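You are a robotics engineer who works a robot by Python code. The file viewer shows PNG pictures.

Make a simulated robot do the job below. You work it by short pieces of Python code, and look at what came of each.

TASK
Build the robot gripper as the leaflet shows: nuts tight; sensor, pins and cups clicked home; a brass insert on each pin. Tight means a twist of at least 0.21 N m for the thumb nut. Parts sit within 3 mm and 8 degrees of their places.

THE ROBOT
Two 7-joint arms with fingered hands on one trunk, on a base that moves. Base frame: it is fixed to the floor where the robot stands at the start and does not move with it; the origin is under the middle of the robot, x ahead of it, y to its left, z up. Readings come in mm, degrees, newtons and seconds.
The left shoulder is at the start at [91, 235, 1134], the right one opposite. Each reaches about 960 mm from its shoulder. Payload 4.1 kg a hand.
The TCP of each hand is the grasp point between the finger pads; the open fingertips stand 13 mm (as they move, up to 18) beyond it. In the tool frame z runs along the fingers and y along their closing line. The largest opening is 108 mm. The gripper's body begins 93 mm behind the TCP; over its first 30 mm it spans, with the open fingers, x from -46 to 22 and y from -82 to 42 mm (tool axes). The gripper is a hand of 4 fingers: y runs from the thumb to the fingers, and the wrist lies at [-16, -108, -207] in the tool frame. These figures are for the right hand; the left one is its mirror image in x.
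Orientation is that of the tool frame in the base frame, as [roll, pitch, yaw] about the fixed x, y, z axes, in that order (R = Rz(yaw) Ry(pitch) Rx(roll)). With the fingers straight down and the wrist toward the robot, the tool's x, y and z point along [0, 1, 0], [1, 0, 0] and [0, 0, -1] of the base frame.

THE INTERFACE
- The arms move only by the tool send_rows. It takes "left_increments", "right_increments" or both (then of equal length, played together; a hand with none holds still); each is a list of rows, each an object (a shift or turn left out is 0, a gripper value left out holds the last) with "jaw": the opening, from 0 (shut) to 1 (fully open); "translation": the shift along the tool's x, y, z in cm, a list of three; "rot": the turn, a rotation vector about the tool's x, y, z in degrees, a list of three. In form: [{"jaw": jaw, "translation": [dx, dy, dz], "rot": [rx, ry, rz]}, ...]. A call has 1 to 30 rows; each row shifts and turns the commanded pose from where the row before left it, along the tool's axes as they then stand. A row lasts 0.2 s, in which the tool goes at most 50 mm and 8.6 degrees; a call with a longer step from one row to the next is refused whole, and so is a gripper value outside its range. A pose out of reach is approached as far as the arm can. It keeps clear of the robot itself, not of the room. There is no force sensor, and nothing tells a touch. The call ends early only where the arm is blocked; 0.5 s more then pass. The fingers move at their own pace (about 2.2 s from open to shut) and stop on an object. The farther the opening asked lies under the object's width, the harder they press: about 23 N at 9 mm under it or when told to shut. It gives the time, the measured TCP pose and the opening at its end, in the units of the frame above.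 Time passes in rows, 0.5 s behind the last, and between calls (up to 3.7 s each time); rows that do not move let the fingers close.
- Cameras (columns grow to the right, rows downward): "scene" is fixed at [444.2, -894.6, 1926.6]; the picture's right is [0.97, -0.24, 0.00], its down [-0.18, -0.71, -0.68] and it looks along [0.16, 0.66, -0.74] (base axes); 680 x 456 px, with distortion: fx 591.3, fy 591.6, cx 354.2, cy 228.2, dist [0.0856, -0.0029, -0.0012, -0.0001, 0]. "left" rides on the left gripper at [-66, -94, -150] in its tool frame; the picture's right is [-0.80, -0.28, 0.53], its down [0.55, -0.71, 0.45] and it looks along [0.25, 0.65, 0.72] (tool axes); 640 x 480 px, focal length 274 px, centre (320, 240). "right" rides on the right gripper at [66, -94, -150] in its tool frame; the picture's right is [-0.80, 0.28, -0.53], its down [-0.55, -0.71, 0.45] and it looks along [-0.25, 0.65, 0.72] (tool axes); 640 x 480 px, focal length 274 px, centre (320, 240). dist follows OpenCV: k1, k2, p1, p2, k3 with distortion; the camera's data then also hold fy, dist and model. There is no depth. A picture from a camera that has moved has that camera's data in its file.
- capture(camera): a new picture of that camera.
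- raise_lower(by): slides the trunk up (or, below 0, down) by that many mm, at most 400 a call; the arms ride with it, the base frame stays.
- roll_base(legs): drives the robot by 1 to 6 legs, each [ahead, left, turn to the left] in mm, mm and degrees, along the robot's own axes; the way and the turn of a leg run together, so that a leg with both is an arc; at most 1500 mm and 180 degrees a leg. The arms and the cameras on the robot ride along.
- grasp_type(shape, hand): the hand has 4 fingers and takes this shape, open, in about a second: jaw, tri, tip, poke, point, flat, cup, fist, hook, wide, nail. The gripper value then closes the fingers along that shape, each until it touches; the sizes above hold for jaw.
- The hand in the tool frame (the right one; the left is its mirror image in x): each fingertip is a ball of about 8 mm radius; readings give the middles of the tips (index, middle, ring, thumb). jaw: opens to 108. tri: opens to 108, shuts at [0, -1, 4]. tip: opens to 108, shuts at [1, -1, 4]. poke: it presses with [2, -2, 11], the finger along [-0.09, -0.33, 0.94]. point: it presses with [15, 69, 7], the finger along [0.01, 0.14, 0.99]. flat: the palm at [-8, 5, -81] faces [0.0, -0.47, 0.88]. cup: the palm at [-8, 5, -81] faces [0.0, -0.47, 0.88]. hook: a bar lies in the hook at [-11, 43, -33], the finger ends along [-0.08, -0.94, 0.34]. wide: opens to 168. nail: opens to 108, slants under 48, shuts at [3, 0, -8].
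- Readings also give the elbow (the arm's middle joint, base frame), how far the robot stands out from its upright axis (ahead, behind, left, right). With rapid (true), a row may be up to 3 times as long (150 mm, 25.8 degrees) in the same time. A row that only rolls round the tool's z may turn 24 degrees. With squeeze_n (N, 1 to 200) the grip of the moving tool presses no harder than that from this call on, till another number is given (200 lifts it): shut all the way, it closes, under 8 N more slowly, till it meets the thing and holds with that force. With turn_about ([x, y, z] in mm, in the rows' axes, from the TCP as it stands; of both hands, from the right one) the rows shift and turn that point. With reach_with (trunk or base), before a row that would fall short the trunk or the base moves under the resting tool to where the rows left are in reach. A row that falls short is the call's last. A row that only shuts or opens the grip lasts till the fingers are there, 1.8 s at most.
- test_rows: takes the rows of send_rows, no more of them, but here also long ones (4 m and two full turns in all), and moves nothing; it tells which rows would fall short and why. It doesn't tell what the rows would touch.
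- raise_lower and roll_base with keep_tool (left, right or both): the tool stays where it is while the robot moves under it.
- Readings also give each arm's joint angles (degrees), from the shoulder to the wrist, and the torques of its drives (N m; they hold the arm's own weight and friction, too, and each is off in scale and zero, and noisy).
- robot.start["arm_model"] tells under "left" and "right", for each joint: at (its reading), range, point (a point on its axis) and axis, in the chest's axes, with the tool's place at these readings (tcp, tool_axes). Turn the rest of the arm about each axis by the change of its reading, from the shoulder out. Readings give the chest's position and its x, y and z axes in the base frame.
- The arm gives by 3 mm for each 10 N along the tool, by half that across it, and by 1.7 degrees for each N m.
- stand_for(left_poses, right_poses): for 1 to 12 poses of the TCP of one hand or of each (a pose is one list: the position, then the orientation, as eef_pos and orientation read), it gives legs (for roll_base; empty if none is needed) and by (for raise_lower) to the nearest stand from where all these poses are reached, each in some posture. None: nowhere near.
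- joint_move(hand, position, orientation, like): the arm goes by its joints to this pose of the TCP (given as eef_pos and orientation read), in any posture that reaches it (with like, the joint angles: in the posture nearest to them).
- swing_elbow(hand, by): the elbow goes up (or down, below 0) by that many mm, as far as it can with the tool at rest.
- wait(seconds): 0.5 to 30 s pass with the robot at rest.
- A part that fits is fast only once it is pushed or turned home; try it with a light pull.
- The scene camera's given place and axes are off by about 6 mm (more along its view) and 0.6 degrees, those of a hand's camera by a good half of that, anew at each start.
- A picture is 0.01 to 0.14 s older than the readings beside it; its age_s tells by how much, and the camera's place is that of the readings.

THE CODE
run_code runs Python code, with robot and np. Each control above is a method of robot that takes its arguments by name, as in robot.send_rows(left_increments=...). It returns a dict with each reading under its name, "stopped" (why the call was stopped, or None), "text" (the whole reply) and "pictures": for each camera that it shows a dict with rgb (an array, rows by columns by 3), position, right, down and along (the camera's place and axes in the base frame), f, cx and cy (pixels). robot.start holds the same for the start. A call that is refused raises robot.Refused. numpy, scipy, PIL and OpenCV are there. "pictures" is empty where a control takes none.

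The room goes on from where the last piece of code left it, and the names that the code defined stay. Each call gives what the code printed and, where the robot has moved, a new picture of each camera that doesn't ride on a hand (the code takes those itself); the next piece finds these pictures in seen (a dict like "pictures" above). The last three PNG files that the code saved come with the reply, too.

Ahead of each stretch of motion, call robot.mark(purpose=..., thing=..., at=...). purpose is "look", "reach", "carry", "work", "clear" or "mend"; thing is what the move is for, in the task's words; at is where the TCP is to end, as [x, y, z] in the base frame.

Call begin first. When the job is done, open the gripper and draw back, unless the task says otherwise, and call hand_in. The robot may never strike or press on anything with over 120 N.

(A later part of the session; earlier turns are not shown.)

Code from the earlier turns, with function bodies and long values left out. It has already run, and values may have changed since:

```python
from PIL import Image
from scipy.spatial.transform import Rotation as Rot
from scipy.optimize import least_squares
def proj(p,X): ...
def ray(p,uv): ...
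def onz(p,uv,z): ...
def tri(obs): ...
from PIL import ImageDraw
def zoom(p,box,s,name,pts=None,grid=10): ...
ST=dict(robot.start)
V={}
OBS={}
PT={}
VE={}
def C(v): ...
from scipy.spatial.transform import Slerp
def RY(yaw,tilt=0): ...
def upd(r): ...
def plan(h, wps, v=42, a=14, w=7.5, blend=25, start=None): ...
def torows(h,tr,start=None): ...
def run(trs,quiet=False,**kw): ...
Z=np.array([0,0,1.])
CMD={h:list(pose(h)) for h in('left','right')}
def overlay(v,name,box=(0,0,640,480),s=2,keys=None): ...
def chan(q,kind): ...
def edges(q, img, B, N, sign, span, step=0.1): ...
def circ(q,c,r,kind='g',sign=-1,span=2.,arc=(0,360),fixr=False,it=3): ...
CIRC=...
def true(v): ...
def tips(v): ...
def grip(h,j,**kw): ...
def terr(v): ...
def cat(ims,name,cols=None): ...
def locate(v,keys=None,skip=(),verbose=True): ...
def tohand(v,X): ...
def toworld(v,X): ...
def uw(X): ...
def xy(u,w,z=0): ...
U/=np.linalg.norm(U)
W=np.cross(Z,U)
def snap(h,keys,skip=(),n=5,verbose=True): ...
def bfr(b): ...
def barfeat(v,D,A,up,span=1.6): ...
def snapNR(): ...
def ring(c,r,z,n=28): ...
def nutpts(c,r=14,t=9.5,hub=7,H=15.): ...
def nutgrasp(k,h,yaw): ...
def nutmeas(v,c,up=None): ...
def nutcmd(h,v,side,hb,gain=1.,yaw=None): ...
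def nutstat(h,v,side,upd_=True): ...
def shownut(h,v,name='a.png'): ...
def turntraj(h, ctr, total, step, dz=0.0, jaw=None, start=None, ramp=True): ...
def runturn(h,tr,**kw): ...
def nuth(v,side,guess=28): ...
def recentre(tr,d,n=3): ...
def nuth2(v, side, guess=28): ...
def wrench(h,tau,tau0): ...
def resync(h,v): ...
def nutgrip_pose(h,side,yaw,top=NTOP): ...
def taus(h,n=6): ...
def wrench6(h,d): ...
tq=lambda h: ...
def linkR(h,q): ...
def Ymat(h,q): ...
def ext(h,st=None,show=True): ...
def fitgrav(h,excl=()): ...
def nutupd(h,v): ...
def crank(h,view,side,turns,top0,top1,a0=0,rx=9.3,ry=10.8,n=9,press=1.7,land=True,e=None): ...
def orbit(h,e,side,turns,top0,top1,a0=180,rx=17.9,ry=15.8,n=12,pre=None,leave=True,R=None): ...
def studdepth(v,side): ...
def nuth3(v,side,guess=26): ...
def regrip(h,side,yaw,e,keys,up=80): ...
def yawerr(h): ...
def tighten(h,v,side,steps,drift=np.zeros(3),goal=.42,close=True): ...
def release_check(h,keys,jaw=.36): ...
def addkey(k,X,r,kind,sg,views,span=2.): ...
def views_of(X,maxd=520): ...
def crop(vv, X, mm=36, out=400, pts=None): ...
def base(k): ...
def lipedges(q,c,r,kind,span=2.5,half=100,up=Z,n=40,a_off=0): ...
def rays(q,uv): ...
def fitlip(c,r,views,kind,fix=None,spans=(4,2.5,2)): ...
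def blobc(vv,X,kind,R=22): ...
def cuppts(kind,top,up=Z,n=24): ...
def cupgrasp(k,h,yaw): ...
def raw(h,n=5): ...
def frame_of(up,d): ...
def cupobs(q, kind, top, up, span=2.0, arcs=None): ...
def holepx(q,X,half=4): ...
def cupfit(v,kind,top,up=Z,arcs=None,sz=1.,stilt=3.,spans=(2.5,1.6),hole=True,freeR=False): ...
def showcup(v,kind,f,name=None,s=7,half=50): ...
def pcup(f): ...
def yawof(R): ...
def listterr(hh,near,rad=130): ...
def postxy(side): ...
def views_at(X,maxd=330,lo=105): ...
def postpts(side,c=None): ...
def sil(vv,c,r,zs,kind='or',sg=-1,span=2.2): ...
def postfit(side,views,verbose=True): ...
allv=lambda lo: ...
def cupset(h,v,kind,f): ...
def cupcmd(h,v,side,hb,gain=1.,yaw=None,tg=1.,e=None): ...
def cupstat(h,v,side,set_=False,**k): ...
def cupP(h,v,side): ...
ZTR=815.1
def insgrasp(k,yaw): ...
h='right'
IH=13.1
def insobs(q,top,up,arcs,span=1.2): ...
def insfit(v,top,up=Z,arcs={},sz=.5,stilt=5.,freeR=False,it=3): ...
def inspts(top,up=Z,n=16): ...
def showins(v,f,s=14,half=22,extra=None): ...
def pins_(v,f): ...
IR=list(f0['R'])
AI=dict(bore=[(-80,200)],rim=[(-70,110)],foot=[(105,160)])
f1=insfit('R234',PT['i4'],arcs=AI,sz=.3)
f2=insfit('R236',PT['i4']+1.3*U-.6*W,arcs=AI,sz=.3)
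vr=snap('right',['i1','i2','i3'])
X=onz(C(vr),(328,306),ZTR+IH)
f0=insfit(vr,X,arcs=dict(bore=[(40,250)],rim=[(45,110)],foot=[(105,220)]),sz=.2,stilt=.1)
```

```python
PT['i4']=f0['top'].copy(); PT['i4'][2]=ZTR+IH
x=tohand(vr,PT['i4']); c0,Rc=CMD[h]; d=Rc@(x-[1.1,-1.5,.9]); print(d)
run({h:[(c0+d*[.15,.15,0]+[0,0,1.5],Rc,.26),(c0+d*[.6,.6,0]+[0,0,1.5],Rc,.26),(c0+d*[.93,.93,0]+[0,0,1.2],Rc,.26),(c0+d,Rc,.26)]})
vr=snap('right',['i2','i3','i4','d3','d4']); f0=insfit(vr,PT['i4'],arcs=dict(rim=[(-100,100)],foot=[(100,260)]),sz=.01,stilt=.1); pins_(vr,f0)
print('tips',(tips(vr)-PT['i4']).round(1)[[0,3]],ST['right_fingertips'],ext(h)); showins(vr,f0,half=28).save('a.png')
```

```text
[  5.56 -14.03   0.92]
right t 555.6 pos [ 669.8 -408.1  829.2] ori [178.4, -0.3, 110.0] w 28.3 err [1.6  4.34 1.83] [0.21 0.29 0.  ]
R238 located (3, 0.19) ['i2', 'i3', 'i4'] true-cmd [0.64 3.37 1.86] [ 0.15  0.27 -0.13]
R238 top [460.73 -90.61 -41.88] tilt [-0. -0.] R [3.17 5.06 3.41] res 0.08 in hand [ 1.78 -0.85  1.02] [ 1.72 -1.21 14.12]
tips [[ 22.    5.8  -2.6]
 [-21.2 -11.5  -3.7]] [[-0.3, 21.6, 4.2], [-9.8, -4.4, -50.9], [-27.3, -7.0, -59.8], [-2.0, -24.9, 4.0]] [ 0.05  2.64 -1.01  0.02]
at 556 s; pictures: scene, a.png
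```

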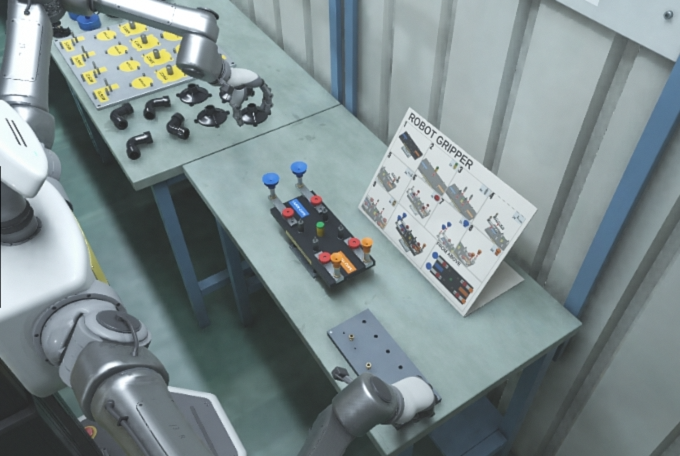

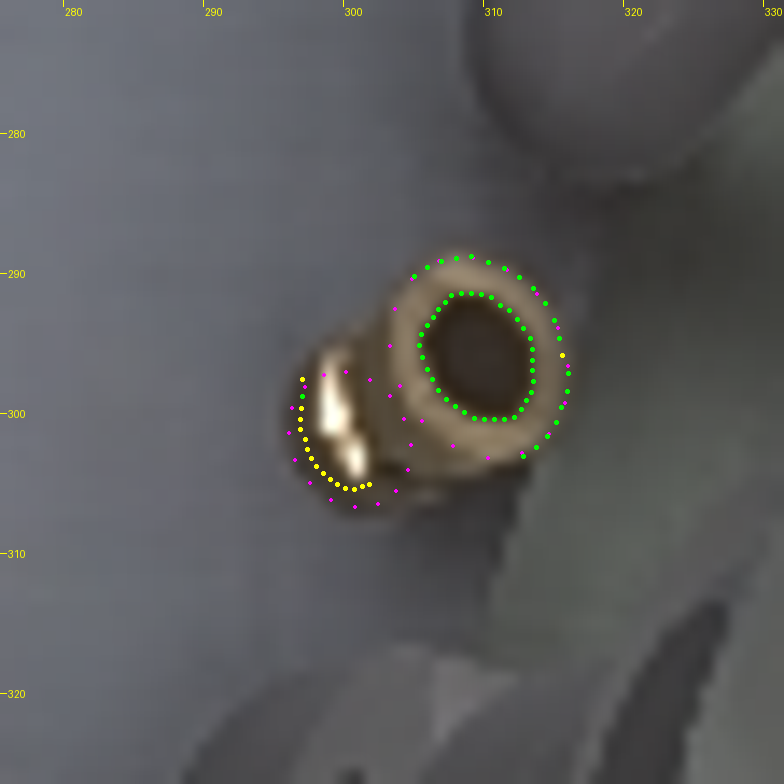

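```python
v0=vr; grip(h,0.,squeeze_n=7)
vr=raw('right'); t_,Rt=true(v0); VE[vr]=np.r_[t_-V[vr]['tcp'],np.degrees(Rot.from_matrix(Rt@V[vr]['Rt'].T).as_rotvec())]
AI=dict(bore=[(-80,190)],rim=[(-70,110)])
f1=insfit(vr,f0['top'],arcs=AI,sz=.2,stilt=5); pins_(vr,f1); f1=insfit(vr,f0['top'],arcs=AI,sz=.2,stilt=.1); pins_(vr,f1)
cat([showins(v0,f0),showins(vr,f1)],'a.png')
```

```text
grip 19.1 [[-0.5, 15.6, 5.0], [-9.8, -4.4, -50.9], [-27.3, -7.0, -59.8], [-2.0, -24.9, 4.0]]
R239 top [460.43 -91.69 -41.88] tilt [-1.2 -1.1] R [3.14 5.05 3.55] res 0.05 in hand [ 2.09 -1.93  0.99] [ 1.75 -2.05 14.09]
R239 top [460.44 -91.69 -41.87] tilt [-0. -0.] R [3.17 5.08 3.55] res 0.06 in hand [ 2.07 -1.93  0.98] [ 2.01 -2.3  14.08]
at 556 s; pictures: scene, a.png
```

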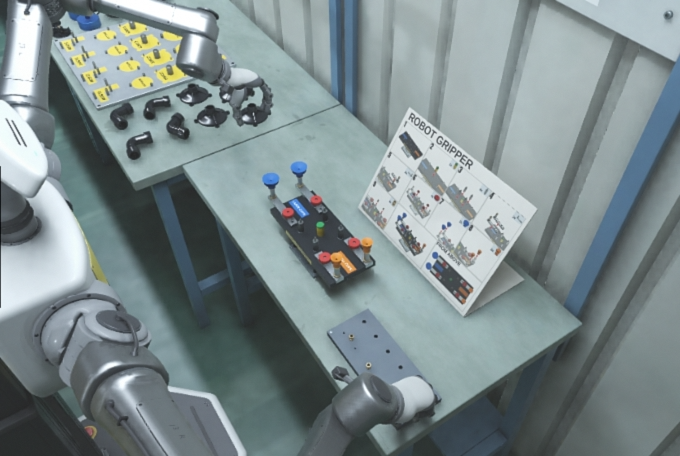

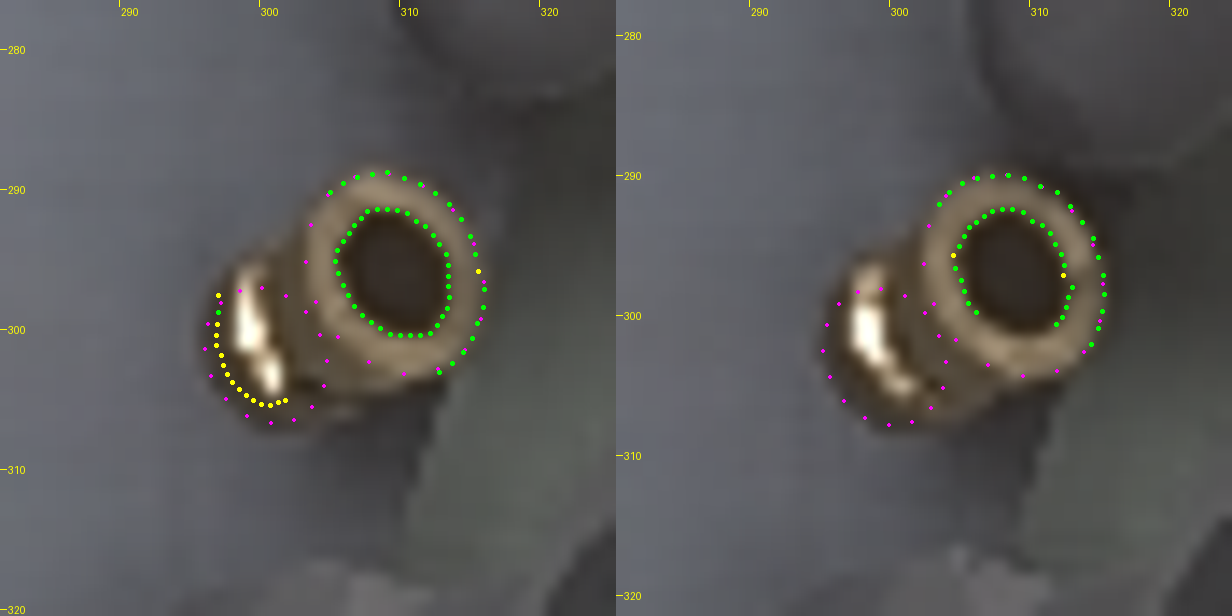

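```python
c0,Rc=CMD[h]; R0_=RY(110,0); c1=c0+Rc@[.6,0,0]+[0,0,.6]
run({h:[(c1,R0_,0.)]*3}); print(ST['right_fingertips'],ext(h))
vr=snap('right',['i2','i3','d3','d4']); f1=insfit(vr,PT['i4'],arcs=AI,sz=.2,stilt=.1); pins_(vr,f1)
showins(vr,f1,half=28).save('a.png')
```

```text
right t 557.4 pos [ 670.7 -408.3  828.5] ori [-179.7, -0.1, 110.1] w 4.7 err [2.7  3.57 0.53] [-0.01  0.32  0.1 ]
[[2.8, -1.5, 2.9], [-10.2, -4.1, -56.4], [-27.2, -7.6, -64.6], [-0.4, -13.9, 2.3]] [0.4  0.95 0.73 0.02]
R240 located (2, 0.01) ['i2', 'i3'] true-cmd [1.36 3.41 1.28] [-0.06  0.26  0.08]
R240 top [461.97 -90.24 -41.87] tilt [ 0. -0.] R [3.17 5.08 3.55] res 0.31 in hand [ 0.17 -1.14  1.04] [ 0.16 -1.07 14.14]
at 558 s; pictures: scene, a.png
```

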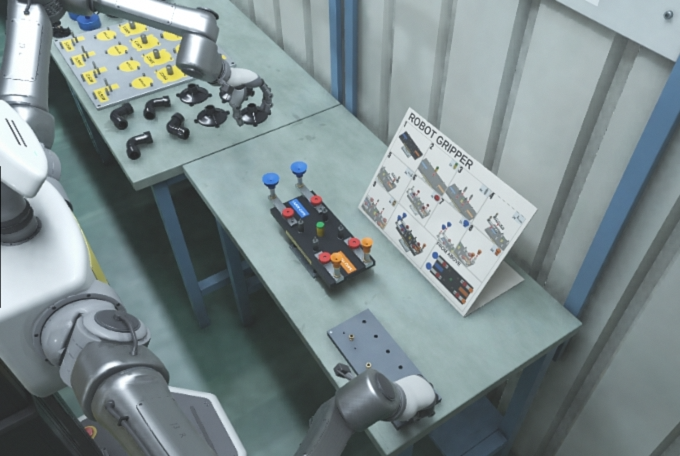

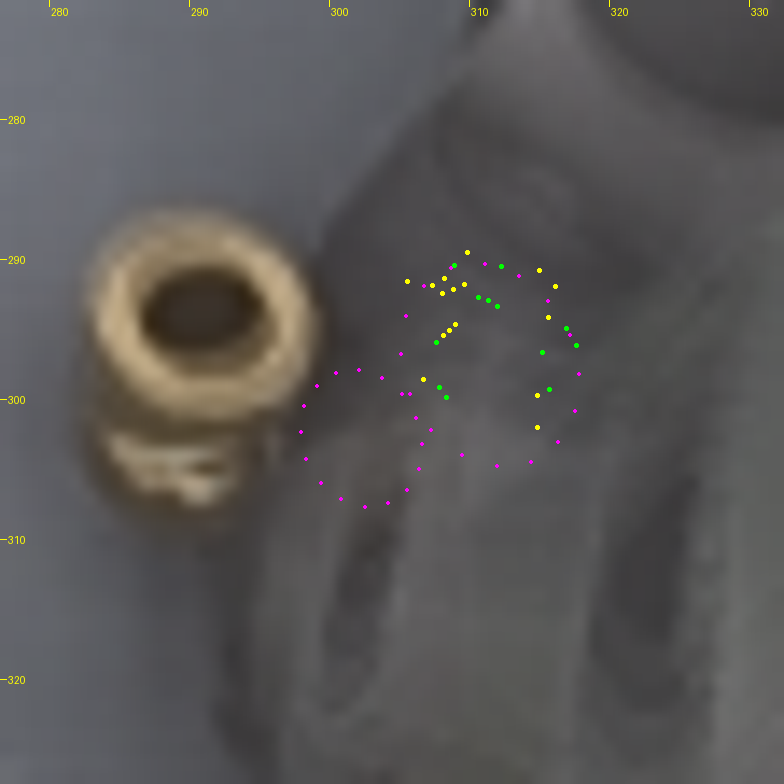

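```python
upd(robot.wait(seconds=.5)); print(ST['right_fingertips'],ST['right_width'])
vr=snap('right',['i2','d3','d4']); overlay(vr,'a.png',box=(180,200,400,400),s=5,keys=['i3','i4'])
```

```text
[[2.7, 3.6, 5.1], [-10.8, -4.5, -60.2], [-27.0, -6.2, -67.6], [1.3, -8.3, 3.9]] 0.0
R241 located (1, 0.0) ['i2'] true-cmd [1.31 3.63 1.41] [-0.08  0.25  0.09]
at 560 s; pictures: scene, a.png
```

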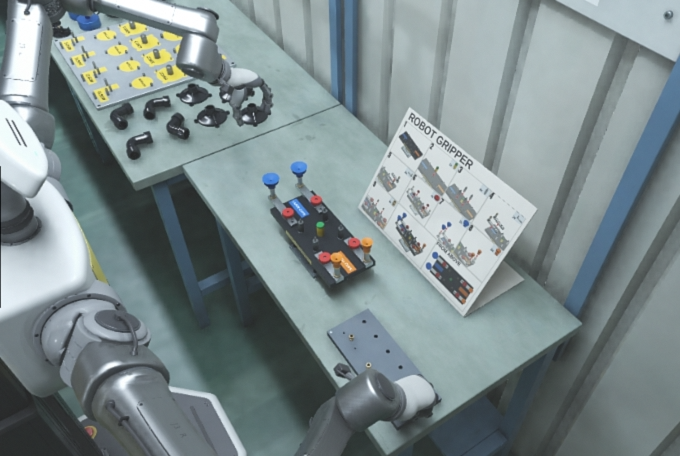

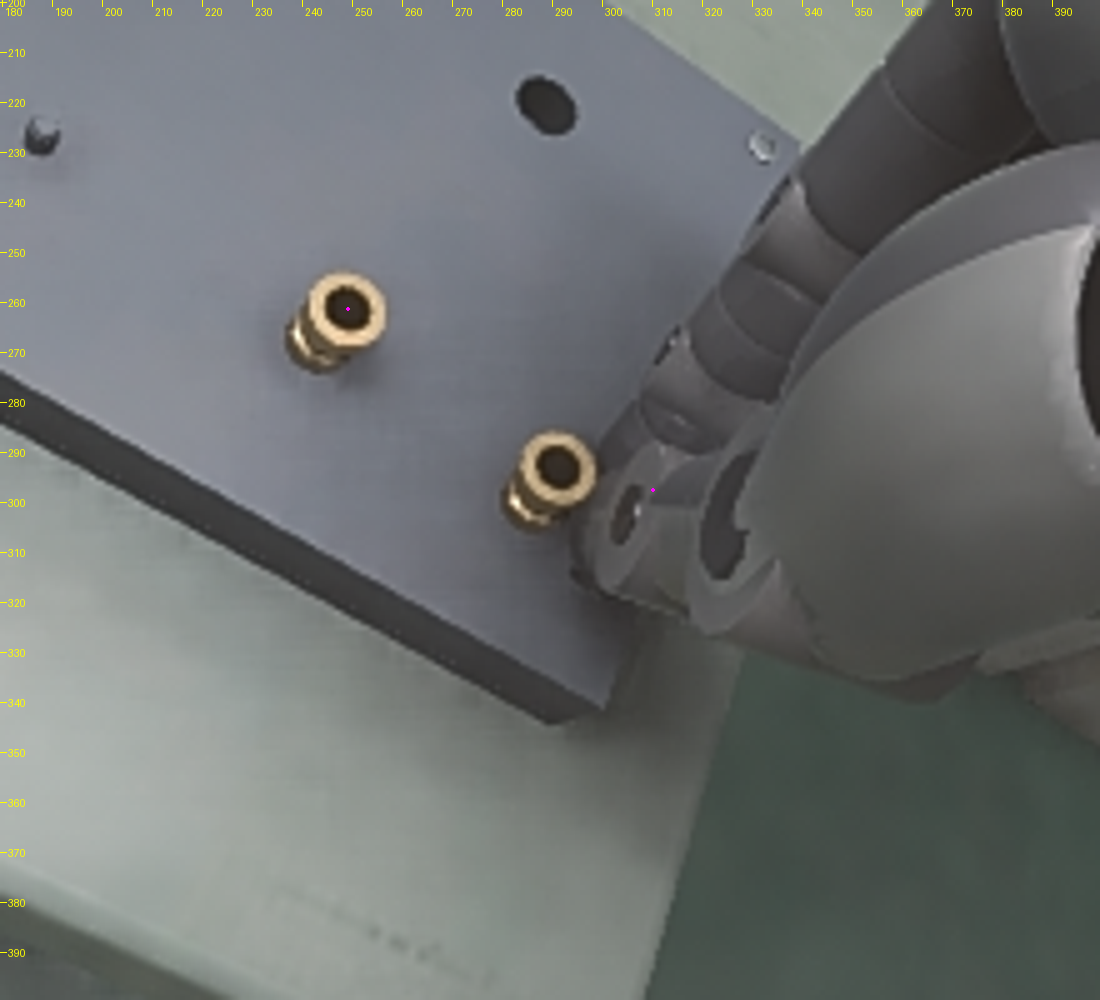

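```python
locate(vr,['i2','i3']); X=onz(C(vr),(291.3,293),ZTR+IH)
f0=insfit(vr,X,arcs=dict(rim=[(20,120)]),sz=.01,stilt=.1); pins_(vr,f0); PT['i4']=f0['top'].copy()
grip(h,.26,squeeze_n=5); print(ext(h))
vr=snap('right',['i2','i3','i4']); f0=insfit(vr,PT['i4'],arcs=dict(rim=[(-100,100)]),sz=.01,stilt=.1); pins_(vr,f0); print((tips(vr)[[0,3],2]-ZTR).round(1))
# tray height from its holes
TV=['R233','R234','R237','R238','R241',vr,'R225' if 'R225' in V else 'R233','R2','R17']
print([k for k in PT if k[0] in 'thd'],[ (k,round(PT[k][2],1)) for k in PT if abs(PT[k][2]-815)<6])
showins(vr,f0,half=28).save('a.png')
```

```text
R241 located (2, 0.01) ['i2', 'i3'] true-cmd [1.29 3.62 1.39] [-0.07  0.25  0.08]
R241 top [447.16 -95.25 -41.88] tilt [-0.  0.] R [3.15 5.02 3.55] res 0.08 in hand [14.75 -6.13  1.2 ] [14.75 -6.08 14.3 ]
grip 28.6 [[-0.3, 23.9, 4.6], [-8.3, -3.5, -51.1], [-26.6, -6.4, -60.0], [-1.2, -22.0, 2.9]]
[-0.21 -0.53 -1.14  0.02]
R242 located (3, 0.68) ['i2', 'i3', 'i4'] true-cmd [2.84 5.21 0.06] [-0.13  0.07  0.23]
R242 top [447.59 -95.64 -41.88] tilt [ 0. -0.] R [3.12 4.99 3.55] res 0.04 in hand [13.38 -8.5  -0.18] [13.41 -8.47 12.92]
[ 8.3 10.1]
['d1', 'd2', 'd3', 'd4', 'tA', 'tB', 'tC', 'tD', 'tS1', 'tS2', 'hFL', 'hNL', 'hFR', 'hNR', 'tFL'] [('aL1d', np.float64(809.6)), ('aL1s', np.float64(809.6)), ('aL2s', np.float64(810.1)), ('aS1d', np.float64(810.0)), ('aS1s', np.float64(810.0)), ('aS2d', np.float64(810.0)), ('aS2s', np.float64(810.0)), ('d1', np.float64(816.5)), ('d2', np.float64(816.5)), ('d3', np.float64(816.5)), ('d4', np.float64(816.5)), ('nL1', np.float64(815.9)), ('nL2', np.float64(815.9)), ('nR1', np.float64(815.9)), ('nR2', np.float64(815.9)), ('tA', np.float64(815.1)), ('tB', np.float64(815.1)), ('tC', np.float64(815.1)), ('tD', np.float64(815.1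)), ('tS1', np.float64(815.3)), ('tS2', np.float64(815.3)), ('aL2d', np.float64(810.1))]
at 561 s; pictures: scene, a.png
```

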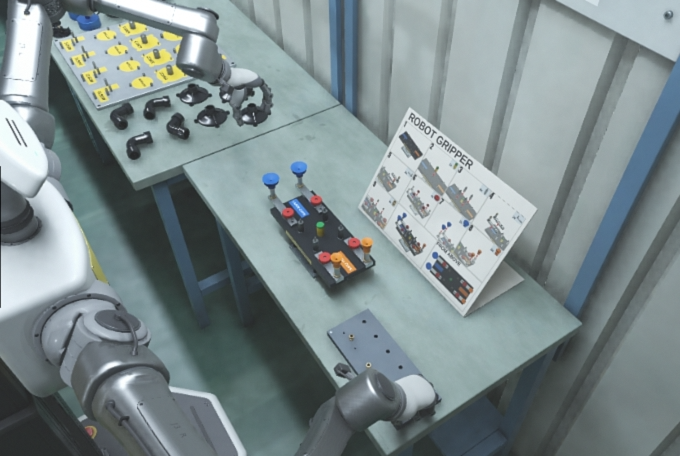

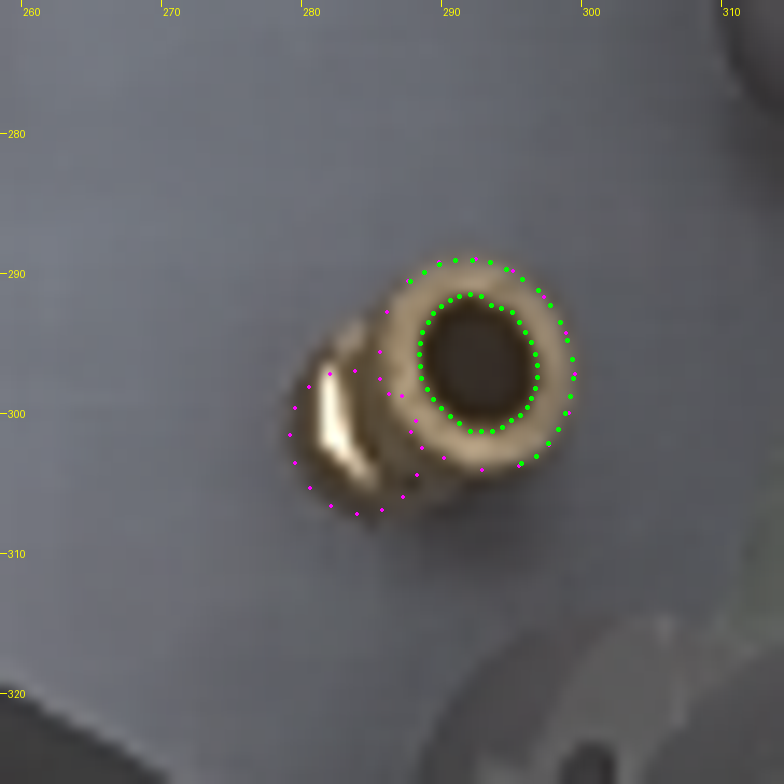

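```python
print({k:(uw(PT[k]).round(1).tolist(),CIRC.get(k)) for k in ['tA','tB','tC','tD','tS1','tS2','d1','d4']})
q=C('R233'); Image.fromarray(q['rgb']).resize((1280,960),Image.BICUBIC).save('a.png')
for uv in [(77,123),(133,159),(184,191),(230,221),(282,254)]: print(uw(onz(q,uv,ZTR)).round(1))
```

```text
{'tA': ([210.1, -5.3, -55.0], None), 'tB': ([470.1, -5.1, -55.0], None), 'tC': ([468.8, -114.9, -55.0], None), 'tD': ([209.9, -115.2, -55.0], None), 'tS1': ([216.7, -108.5, -54.8], (3.7, 'g', -1)), 'tS2': ([462.6, -12.6, -54.8], (3.7, 'g', -1)), 'd1': ([234.9, -87.1, -53.5], None), 'd4': ([370.0, -87.3, -53.5], None)}
[235.  -32.6 -55. ]
[280.2 -32.8 -55. ]
[325.  -32.4 -55. ]
[370.1 -33.  -55. ]
[425.8 -32.9 -55. ]
at 561 s; pictures: a.png
```

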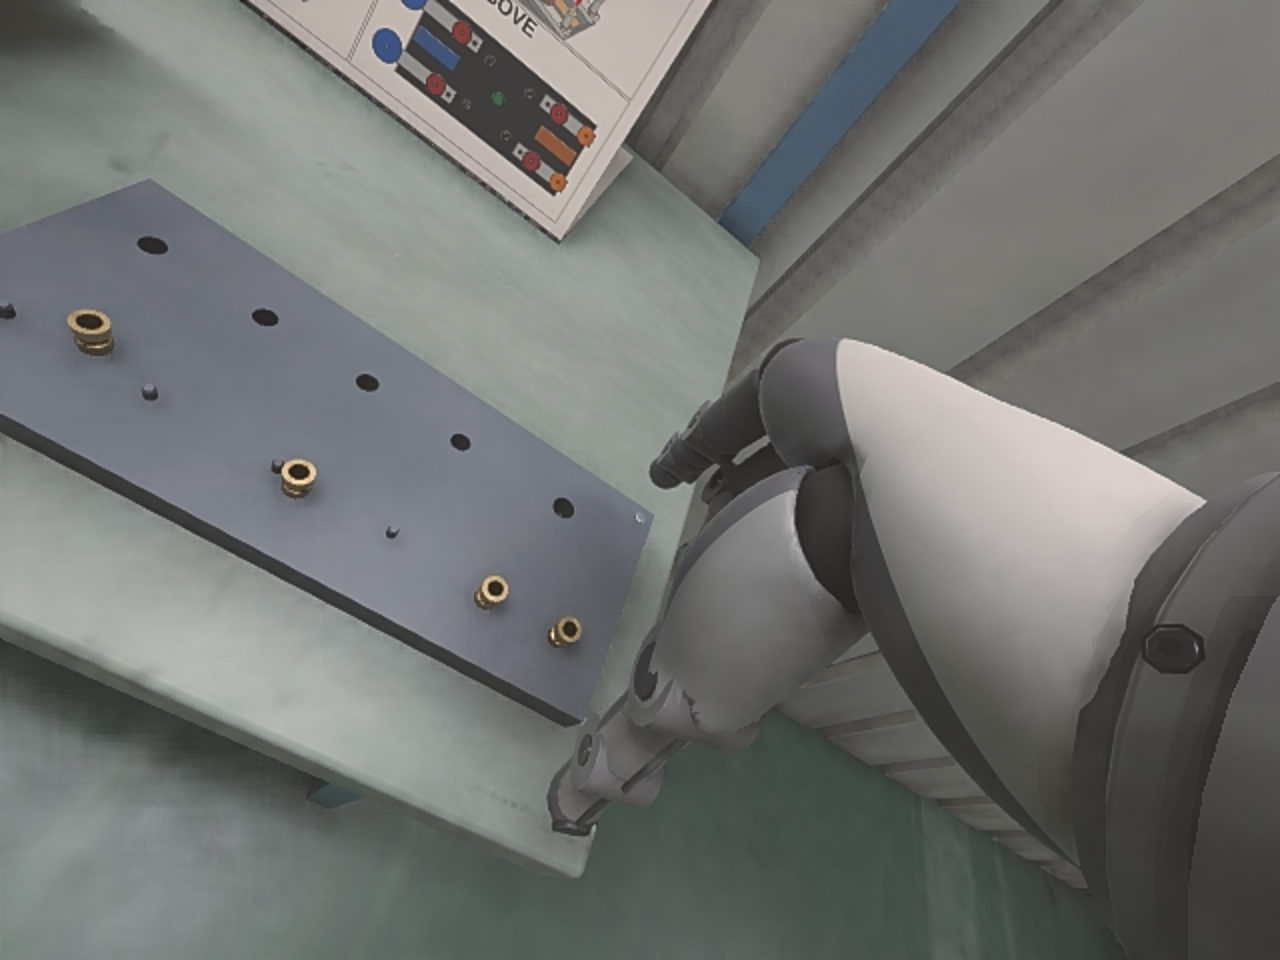

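```python
TVW=['R233','R234','L224','R108','R109','R115','R182','R183','R185']
for i,(u_,r_) in enumerate([(235,4.2),(280,4.2),(325,4.2),(370,4.2),(425.5,5.2)]):
    g=circ(C('R233'),xy(u_,-32.7,ZTR-870.1),r_,'g',1,span=1.8); print(uw(g[0]).round(1),round(g[1],2)); 
    addkey('th%d'%i,g[0],g[1],'g',1,TVW,1.6)
TH=['th%d'%i for i in range(5)]
for vv in ['R234','R235','R236','R237','R238','R239','R240','R241','R242']:
    locate(vv,TH+['i1','i2','i3','tS2'],verbose=False); o=[(k,np.abs(proj(C(vv),PT[k])-uv).max().round(2)) for (a,k),(uv,_) in OBS.items() if a==vv]
    print(vv,'terr',terr(vv).round(2),'TCP over tray',round(true(vv)[0][2]-ZTR,2),'tips',(tips(vv)[[0,3],2]-ZTR).round(1),np.array(V[vv]['st']['right_fingertips'])[[0,3]].tolist(),len(o),max(x[1] for x in o))
```

```text
[234.2 -32.5 -55. ] 4.47
th0 [235.   -33.4  -53.93] 7 r 4.39 res 0.06
[279.4 -32.7 -55. ] 4.44
th1 [279.96 -33.46 -53.93] 9 r 4.39 res 0.06
[324.6 -32.7 -55. ] 4.46
th2 [324.94 -33.48 -53.93] 9 r 4.4 res 0.02
[369.8 -32.7 -55. ] 4.37
th3 [369.93 -33.5  -53.93] 8 r 4.39 res 0.02
[425.1 -32.8 -55. ] 5.41
th4 [424.92 -33.43 -54.03] 7 r 5.39 res 0.05
R234 terr [0.91 4.09 1.89] TCP over tray 14.67 tips [11.7 11.1] [[-0.3, 19.9, 3.5], [-0.7, -23.3, 2.9]] 8 0.07
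R235 terr [0.8  4.18 0.87] TCP over tray 12.23 tips [10.8 11.1] [[2.0, 8.4, 1.7], [0.9, -11.3, 0.8]] 8 0.09
R236 terr [0.36 4.21 2.01] TCP over tray 13.37 tips [10.3 10.6] [[1.7, 9.1, 3.3], [0.2, -12.6, 2.4]] 8 0.07
R237 terr [0.91 4.68 2.16] TCP over tray 13.52 tips [10.   9.8] [[-0.3, 21.6, 4.2], [-1.4, -28.4, 2.9]] 8 0.09
R238 terr [1.09 3.68 1.37] TCP over tray 13.65 tips [10.1  8.9] [[-0.3, 21.6, 4.2], [-2.0, -24.9, 4.0]] 7 0.04
R239 terr [1.51 3.97 2.29] TCP over tray 14.56 tips [10.   9.8] [[-0.5, 15.6, 5.0], [-2.0, -24.9, 4.0]] 7 0.05
R240 terr [1.31 3.36 1.44] TCP over tray 14.32 tips [11.4 12.1] [[2.8, -1.5, 2.9], [-0.4, -13.9, 2.3]] 7 0.06
R241 terr [1.27 3.61 1.48] TCP over tray 14.36 tips [ 9.2 10.5] [[2.7, 3.6, 5.1], [1.3, -8.3, 3.9]] 7 0.05
R242 terr [1.75 4.05 1.91] TCP over tray 14.78 tips [10.1 11.9] [[-0.3, 23.9, 4.6], [-1.2, -22.0, 2.9]] 7 0.06
at 561 s; pictures: none, as the robot has not moved
```

```python
ZTR=816.2; IH=12.; IR[2]=4.45
KT=TH+['i1','i2','i3','tS2']
f0=insfit(vr,PT['i4'],arcs=dict(rim=[(-100,100)]),sz=.01,stilt=.1); pins_(vr,f0); PT['i4']=f0['top'].copy()
Ri=RY(110,-1.8); TI=np.array([.6,-1.4,1.9]); G=PT['i4']-Ri@TI; c=G-np.array([1.2,3.9,1.7]); c0,Rc=CMD[h]; d=c-c0; print(d)
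sl=Slerp([0,1],Rot.from_matrix([Rc,Ri]))
run({h:[(c0+d*[.1,.1,0]+[0,0,2.],sl(.5).as_matrix(),.26),(c0+d*[.55,.55,0]+[0,0,2],Ri,.26),(c0+d*[.92,.92,0]+[0,0,1.5],Ri,.26),(c,Ri,.26)]})
def inscheck(k,keys=None):
    v=snap('right',[x for x in KT if x!=k and x not in GONE],verbose=False); f=insfit(v,PT[k],arcs=dict(rim=[(-100,100)]),sz=.01,stilt=.1); pins_(v,f); PT[k]=f['top'].copy()
    print('terr',terr(v).round(2),'tips over tray',(tips(v)[[0,3],2]-ZTR).round(1),np.array(ST['right_fingertips'])[[0,3]].tolist(),ext('right')); return v,f
GONE=[]
vr,f0=inscheck('i4'); showins(vr,f0,half=28).save('a.png')
```

```text
R242 top [448.89 -96.02 -41.88] tilt [ 0. -0.] R [3.15 5.04 4.45] res 0.03 in hand [12.78 -7.49  1.67] [12.8  -7.47 13.67]
[-9.41  9.47  0.47]
right t 562.3 pos [ 659.8 -399.   828.2] ori [178.5, 0.1, 109.9] w 27.8 err [ 1.21  3.4  -0.24] [-0.2   0.25 -0.1 ]
R243 top [448.87 -95.95 -41.88] tilt [-0. -0.] R [3.14 5.07 4.45] res 0.05 in hand [ 0.93 -0.76  1.06] [ 0.95 -1.09 13.05]
terr [0.81 3.43 0.84] tips over tray [8.4 9.7] [[0.2, 22.0, 5.3], [-1.2, -22.6, 2.8]] [-0.15  3.02 -1.93 -0.04]
at 562 s; pictures: scene, a.png
```

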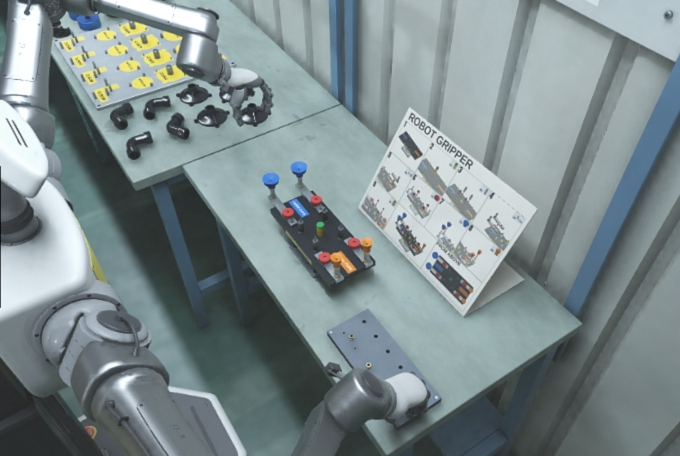

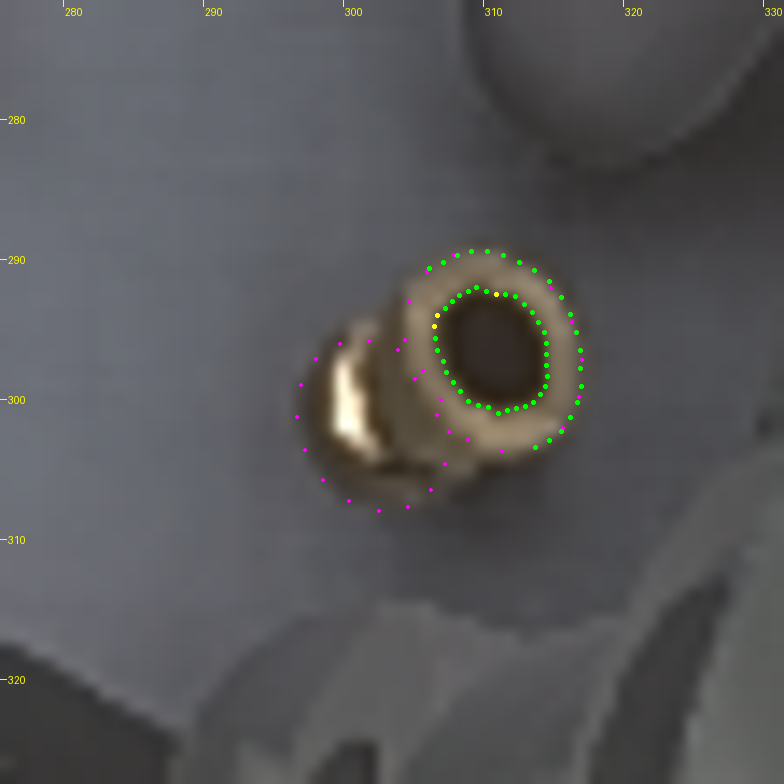

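```python
c0,Rc=CMD[h]; run({h:[(c0+Rc@[.3,.3,0]+[0,0,1.],Rc,.26)]},quiet=True)
vr,f0=inscheck('i4'); x=tohand(vr,f0['top']); v0=vr
if abs(x[0]-.6)<.55 and 1.5<x[2]<2.6:
    robot.mark(purpose='reach',thing='brass insert',at=[float(a) for a in CMD[h][0]])
    grip(h,0.,squeeze_n=5)
    vr=snap('right',[k for k in KT if k!='i4'],verbose=False); f1=insfit(vr,f0['top'],arcs=AI,sz=.2,stilt=.1); pins_(vr,f1)
    cat([showins(v0,f0),showins(vr,f1)],'a.png')
```

```text
R244 top [448.95 -95.94 -41.88] tilt [-0. -0.] R [3.14 5.07 4.45] res 0.05 in hand [ 0.84 -0.91  2.1 ] [ 0.85 -1.22 14.1 ]
terr [0.74 3.11 0.87] tips over tray [ 9.4 10.7] [[0.2, 22.0, 5.3], [-1.2, -22.6, 2.8]] [ 0.22 -0.24  2.18 -0.03]
grip 4.1 [[0.5, 8.3, 4.8], [-8.4, -4.3, -57.5], [-26.5, -6.8, -64.8], [0.4, -13.5, 2.7]]
R245 top [448.83 -97.1  -41.85] tilt [-0. -0.] R [3.28 5.1  4.45] res 0.08 in hand [ 0.9  -2.01  1.98] [ 0.92 -2.34 13.97]
at 564 s; pictures: scene, a.png
```

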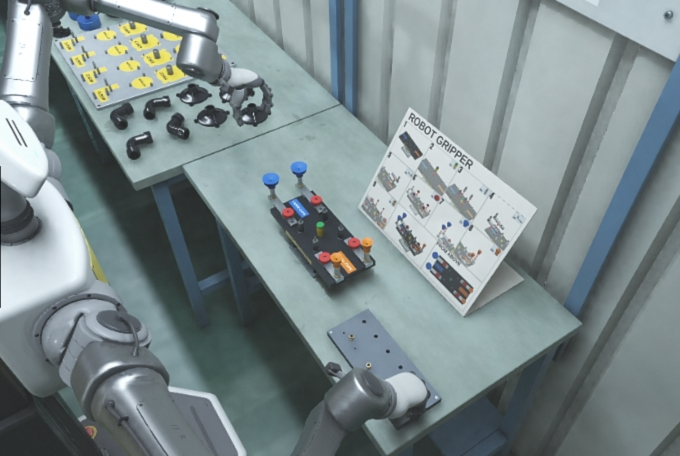

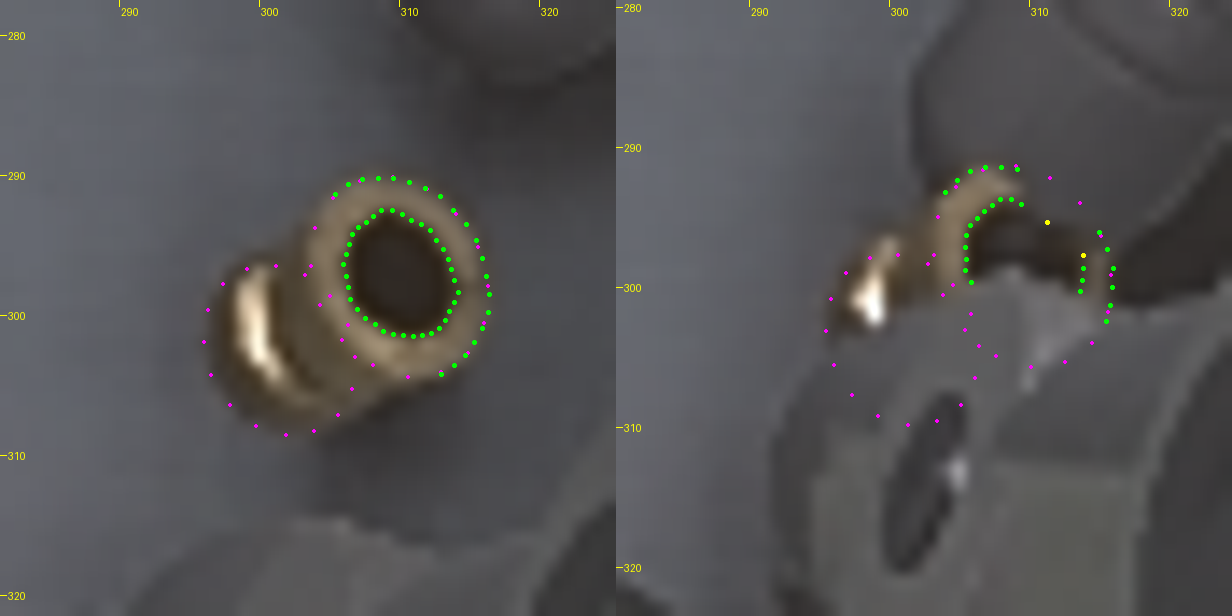

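```python
IN=dict(top=tohand(vr,f1['top']),up=true(vr)[1].T@Z); vgr=vr
PIN={s_:xy(34.64*(1 if s_[1]=='R' else -1),34.64*(1 if s_[0]=='F' else -1)) for s_ in['FL','FR','NL','NR']}
def pinpts(c,tip=None):
    tip=c+[0,0,42.2] if tip is None else tip; b=c+(tip-c)*30.8/42.2
    return np.r_[ring(tip,2.3,tip[2],10),ring(b,7,b[2],16)]
ims=[]
for s_,vs in [('FL',['R181','R182','L191','L206']),('FR',['R181','R182','R192','L164']),('NL',['R181','R182','L191','L206']),('NR',['R181','R182','R192','L164'])]:
    for a in vs: ims.append(crop(a,PIN[s_]+[0,0,36],12,330,pinpts(PIN[s_])))
cat(ims,'a.png',4)
```

```text
at 564 s; pictures: a.png
```

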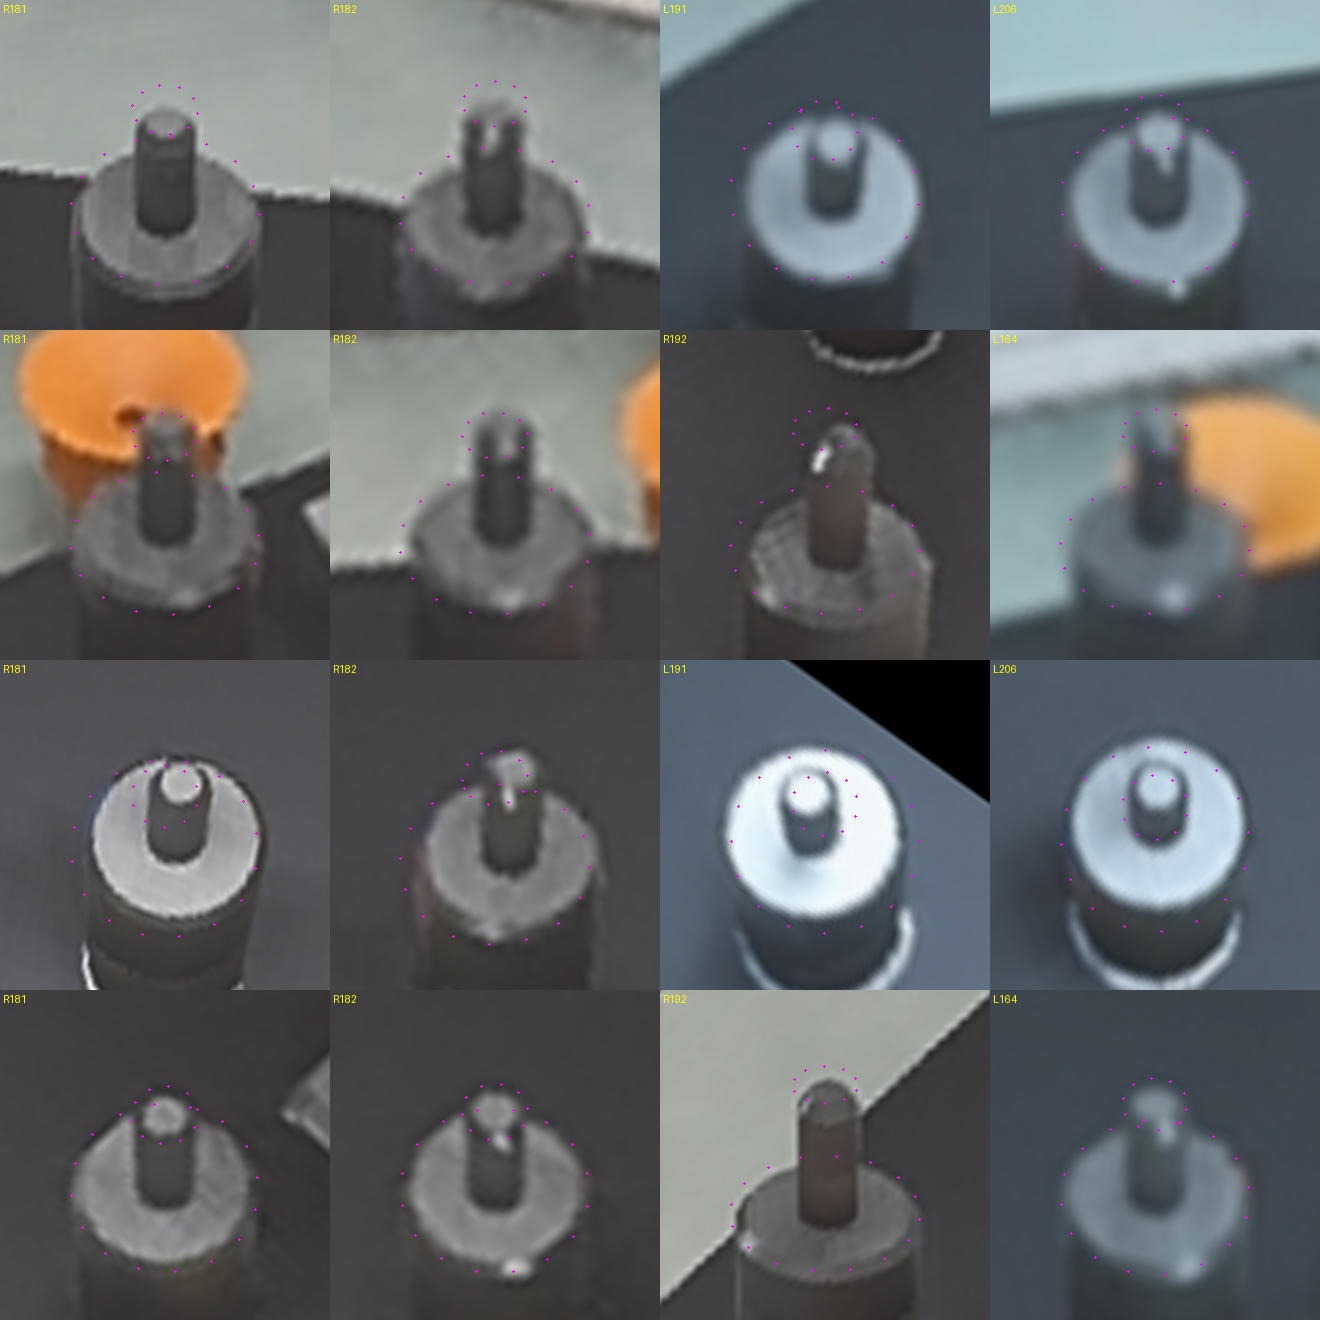

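```python
def uncrop(vv,X,mm,out,px):
    q=C(vv); d=X-q['position']; d/=np.linalg.norm(d); a=np.cross(d,Z); a/=np.linalg.norm(a); b=np.cross(a,d)
    return proj(q,X+(px[0]/out*2*mm-mm)*a-(px[1]/out*2*mm-mm)*b)
MAN={'FL':dict(R181=(167,123),R182=(164,117),L191=(175,140),L206=(168,131)),'FR':dict(R181=(166,105),R182=(173,100),R192=(185,110),L164=(170,95)),'NL':dict(R181=(181,123),R182=(183,108),L191=(146,132),L206=(166,128)),'NR':dict(R181=(164,125),R182=(165,120),R192=(168,107),L164=(165,114))}
TIP={}
for s_,m in MAN.items():
    X,e=tri([(C(a),uncrop(a,PIN[s_]+[0,0,36],12,330,p_)) for a,p_ in m.items()]); TIP[s_]=X; print(s_,(uw(X)-uw(PIN[s_])).round(2),np.abs(e).max())
ims=[]
for s_ in TIP:
    for a in ['R222','L228','R187','R204']:
        ims.append(crop(a,PIN[s_]+[0,0,36],12,330,pinpts(PIN[s_],TIP[s_])))
cat(ims,'a.png',4)
```

```text
FL [ 0.21 -0.72 41.72] 0.5
FR [ 0.6   1.21 41.45] 0.6
NL [ 0.75  1.31 42.19] 0.3
NR [ 0.2   0.42 41.5 ] 0.2
at 564 s; pictures: a.png
```

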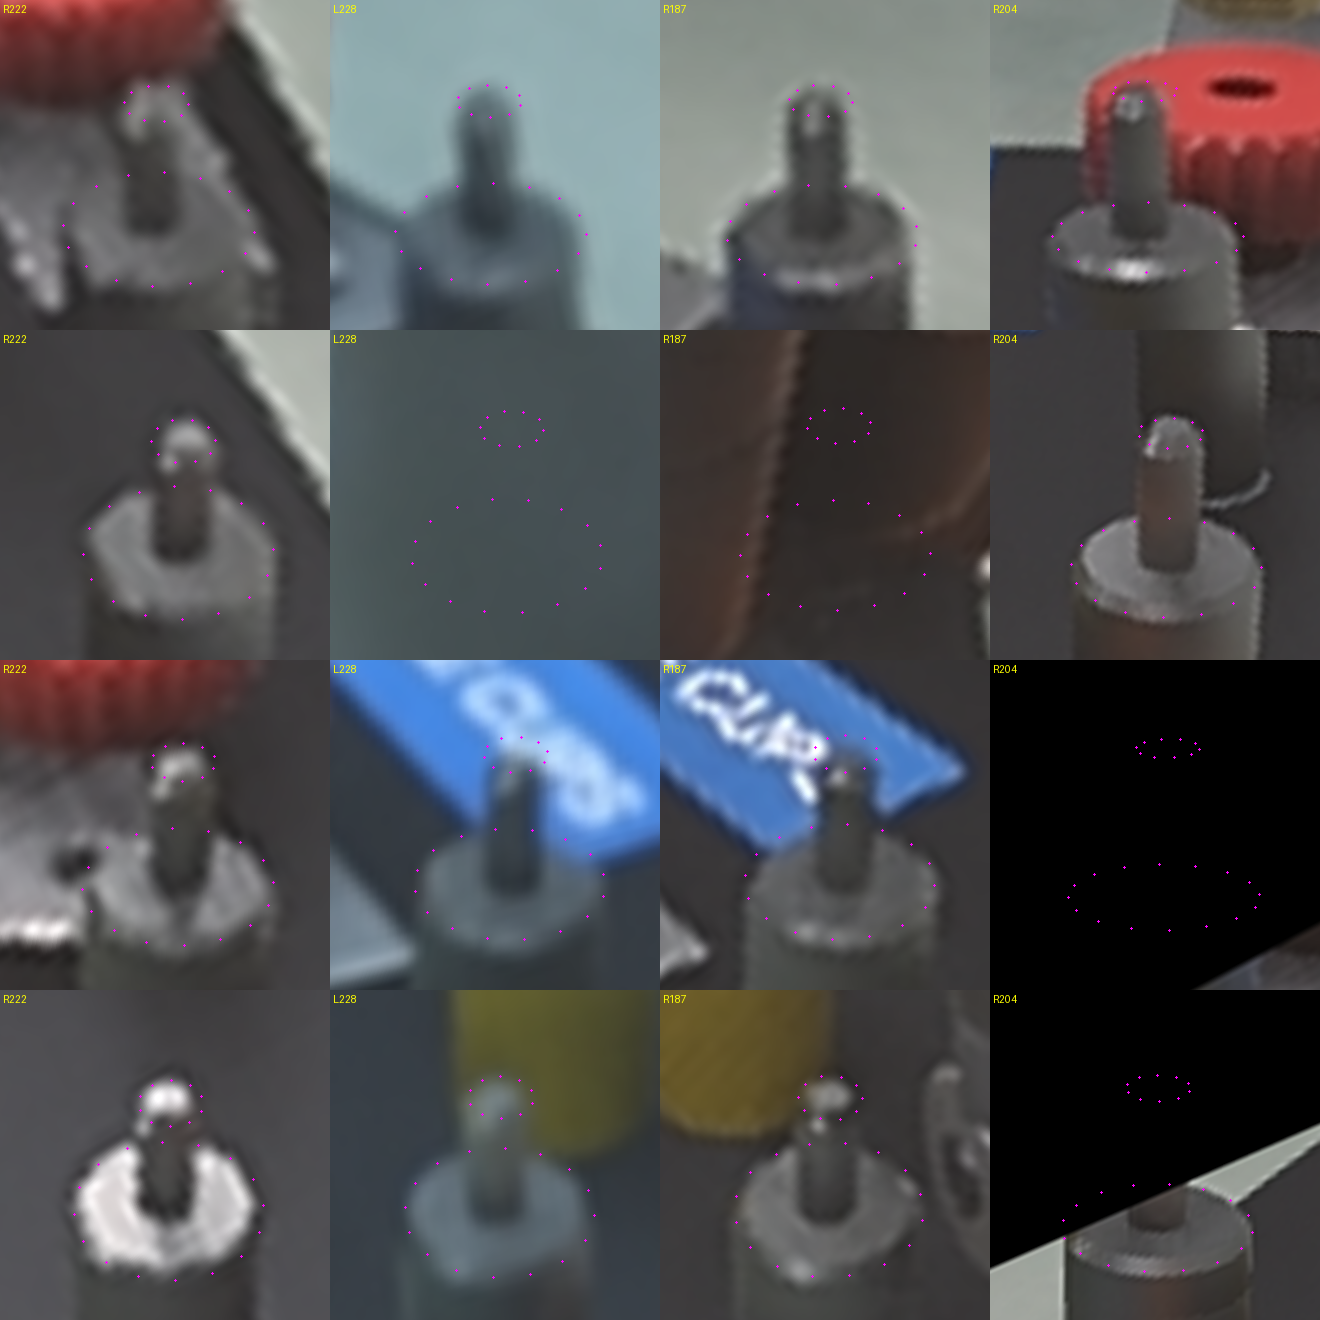

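```python
def inscmd(v,side,hb,gain=1.,e=None):
    t,Rt=true(v); c,Rc=V[v]['cmd']; b=Rt@(IN['top']-IH*IN['up']); tp=TIP[side]; base=PIN[side]
    ax=base+(tp-base)*min(hb,41.7)/41.7; T=np.r_[ax[:2],base[2]+hb]-b
    if e is not None: return T-e,Rc
    dd=T-t; dd[:2]*=gain; return c+dd,Rc
def inscarry(v,side,e,hb=50):
    p,R=inscmd(v,side,hb,e=e); c0=CMD['right'][0].copy(); dirn=(p-c0)*[1,1,0]; dirn/=np.linalg.norm(dirn); zt=870.1+103
    tr=plan('right',[(np.r_[c0[:2]+12*dirn[:2],zt],None),(np.r_[p[:2]-10*dirn[:2],zt],R),(p+[0,0,8],R),(p,R)],v=38,a=8,w=7,blend=45)
    t=robot.test_rows(right_increments=torows('right',tr))['text']; print(len(tr),t[:22],[uw(x[0]).round().astype(int).tolist() for x in tr]); assert t.startswith('every')
    low=[uw(x[0]) for x in tr if 95<uw(x[0])[0]<185]; assert min(x[2] for x in low)>95
    robot.mark(purpose='carry',thing='brass insert onto a pin',at=[float(x) for x in p]); return run({'right':tr})
KP=['cap','hNR','hFL','hFR','hNL','tFL','pbFI','pbFO','pbNO','pbNI','poFI','poNI']
def insstat(v,side,arcs=None):
    t0=toworld(v,IN['top']); u0=true(v)[1]@IN['up']; f=insfit(v,t0,u0,arcs=arcs or AJ,sz=.1,stilt=.1); b=f['top']-IH*u0
    print('bottom vs tip',(uw(t0-IH*u0)-uw(TIP[side])).round(2),'top moved in hand',(tohand(v,f['top'])-IN['top']).round(2),'res',round(f['res'],2),ST['right_width'],ext('right')); return f
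AJ=dict(bore=[(-75,-30),(55,170)],rim=[(-75,-30),(65,110)])
GONE.append('i4')
inscarry(vgr,'FL',np.array([.7,3.,1.2])); print(ST['right_joint angles'],ST['right_fingertips'])
vr=raw('right'); overlay(vr,'b.png',s=2,keys=KP)
```

```text
23 every row is in reach
 [[452, -97, -33], [451, -96, -18], [449, -96, 5], [446, -95, 36], [442, -94, 71], [428, -90, 94], [401, -83, 103], [366, -73, 103], [331, -64, 103], [296, -54, 103], [261, -45, 103], [226, -35, 103], [190, -26, 103], [155, -16, 103], [120, -7, 103], [85, 3, 103], [50, 12, 103], [17, 21, 103], [-10, 29, 103], [-24, 32, 92], [-29, 34, 77], [-31, 34, 67], [-31, 34, 63]]
right t 570.3 pos [618.5  99.5 932. ] ori [178.2, -0.2, 110.0] w 3.3 err [ 2.24  2.48 -0.91] [0.19 0.07 0.  ]
[87.7, 36.3, -83.1, 113.9, 50.2, -84.7, 100.6] [[0.5, 8.3, 4.8], [-9.1, -2.7, -62.1], [-26.8, -4.6, -69.9], [0.4, -13.5, 2.7]]
at 570 s; pictures: scene, b.png
```

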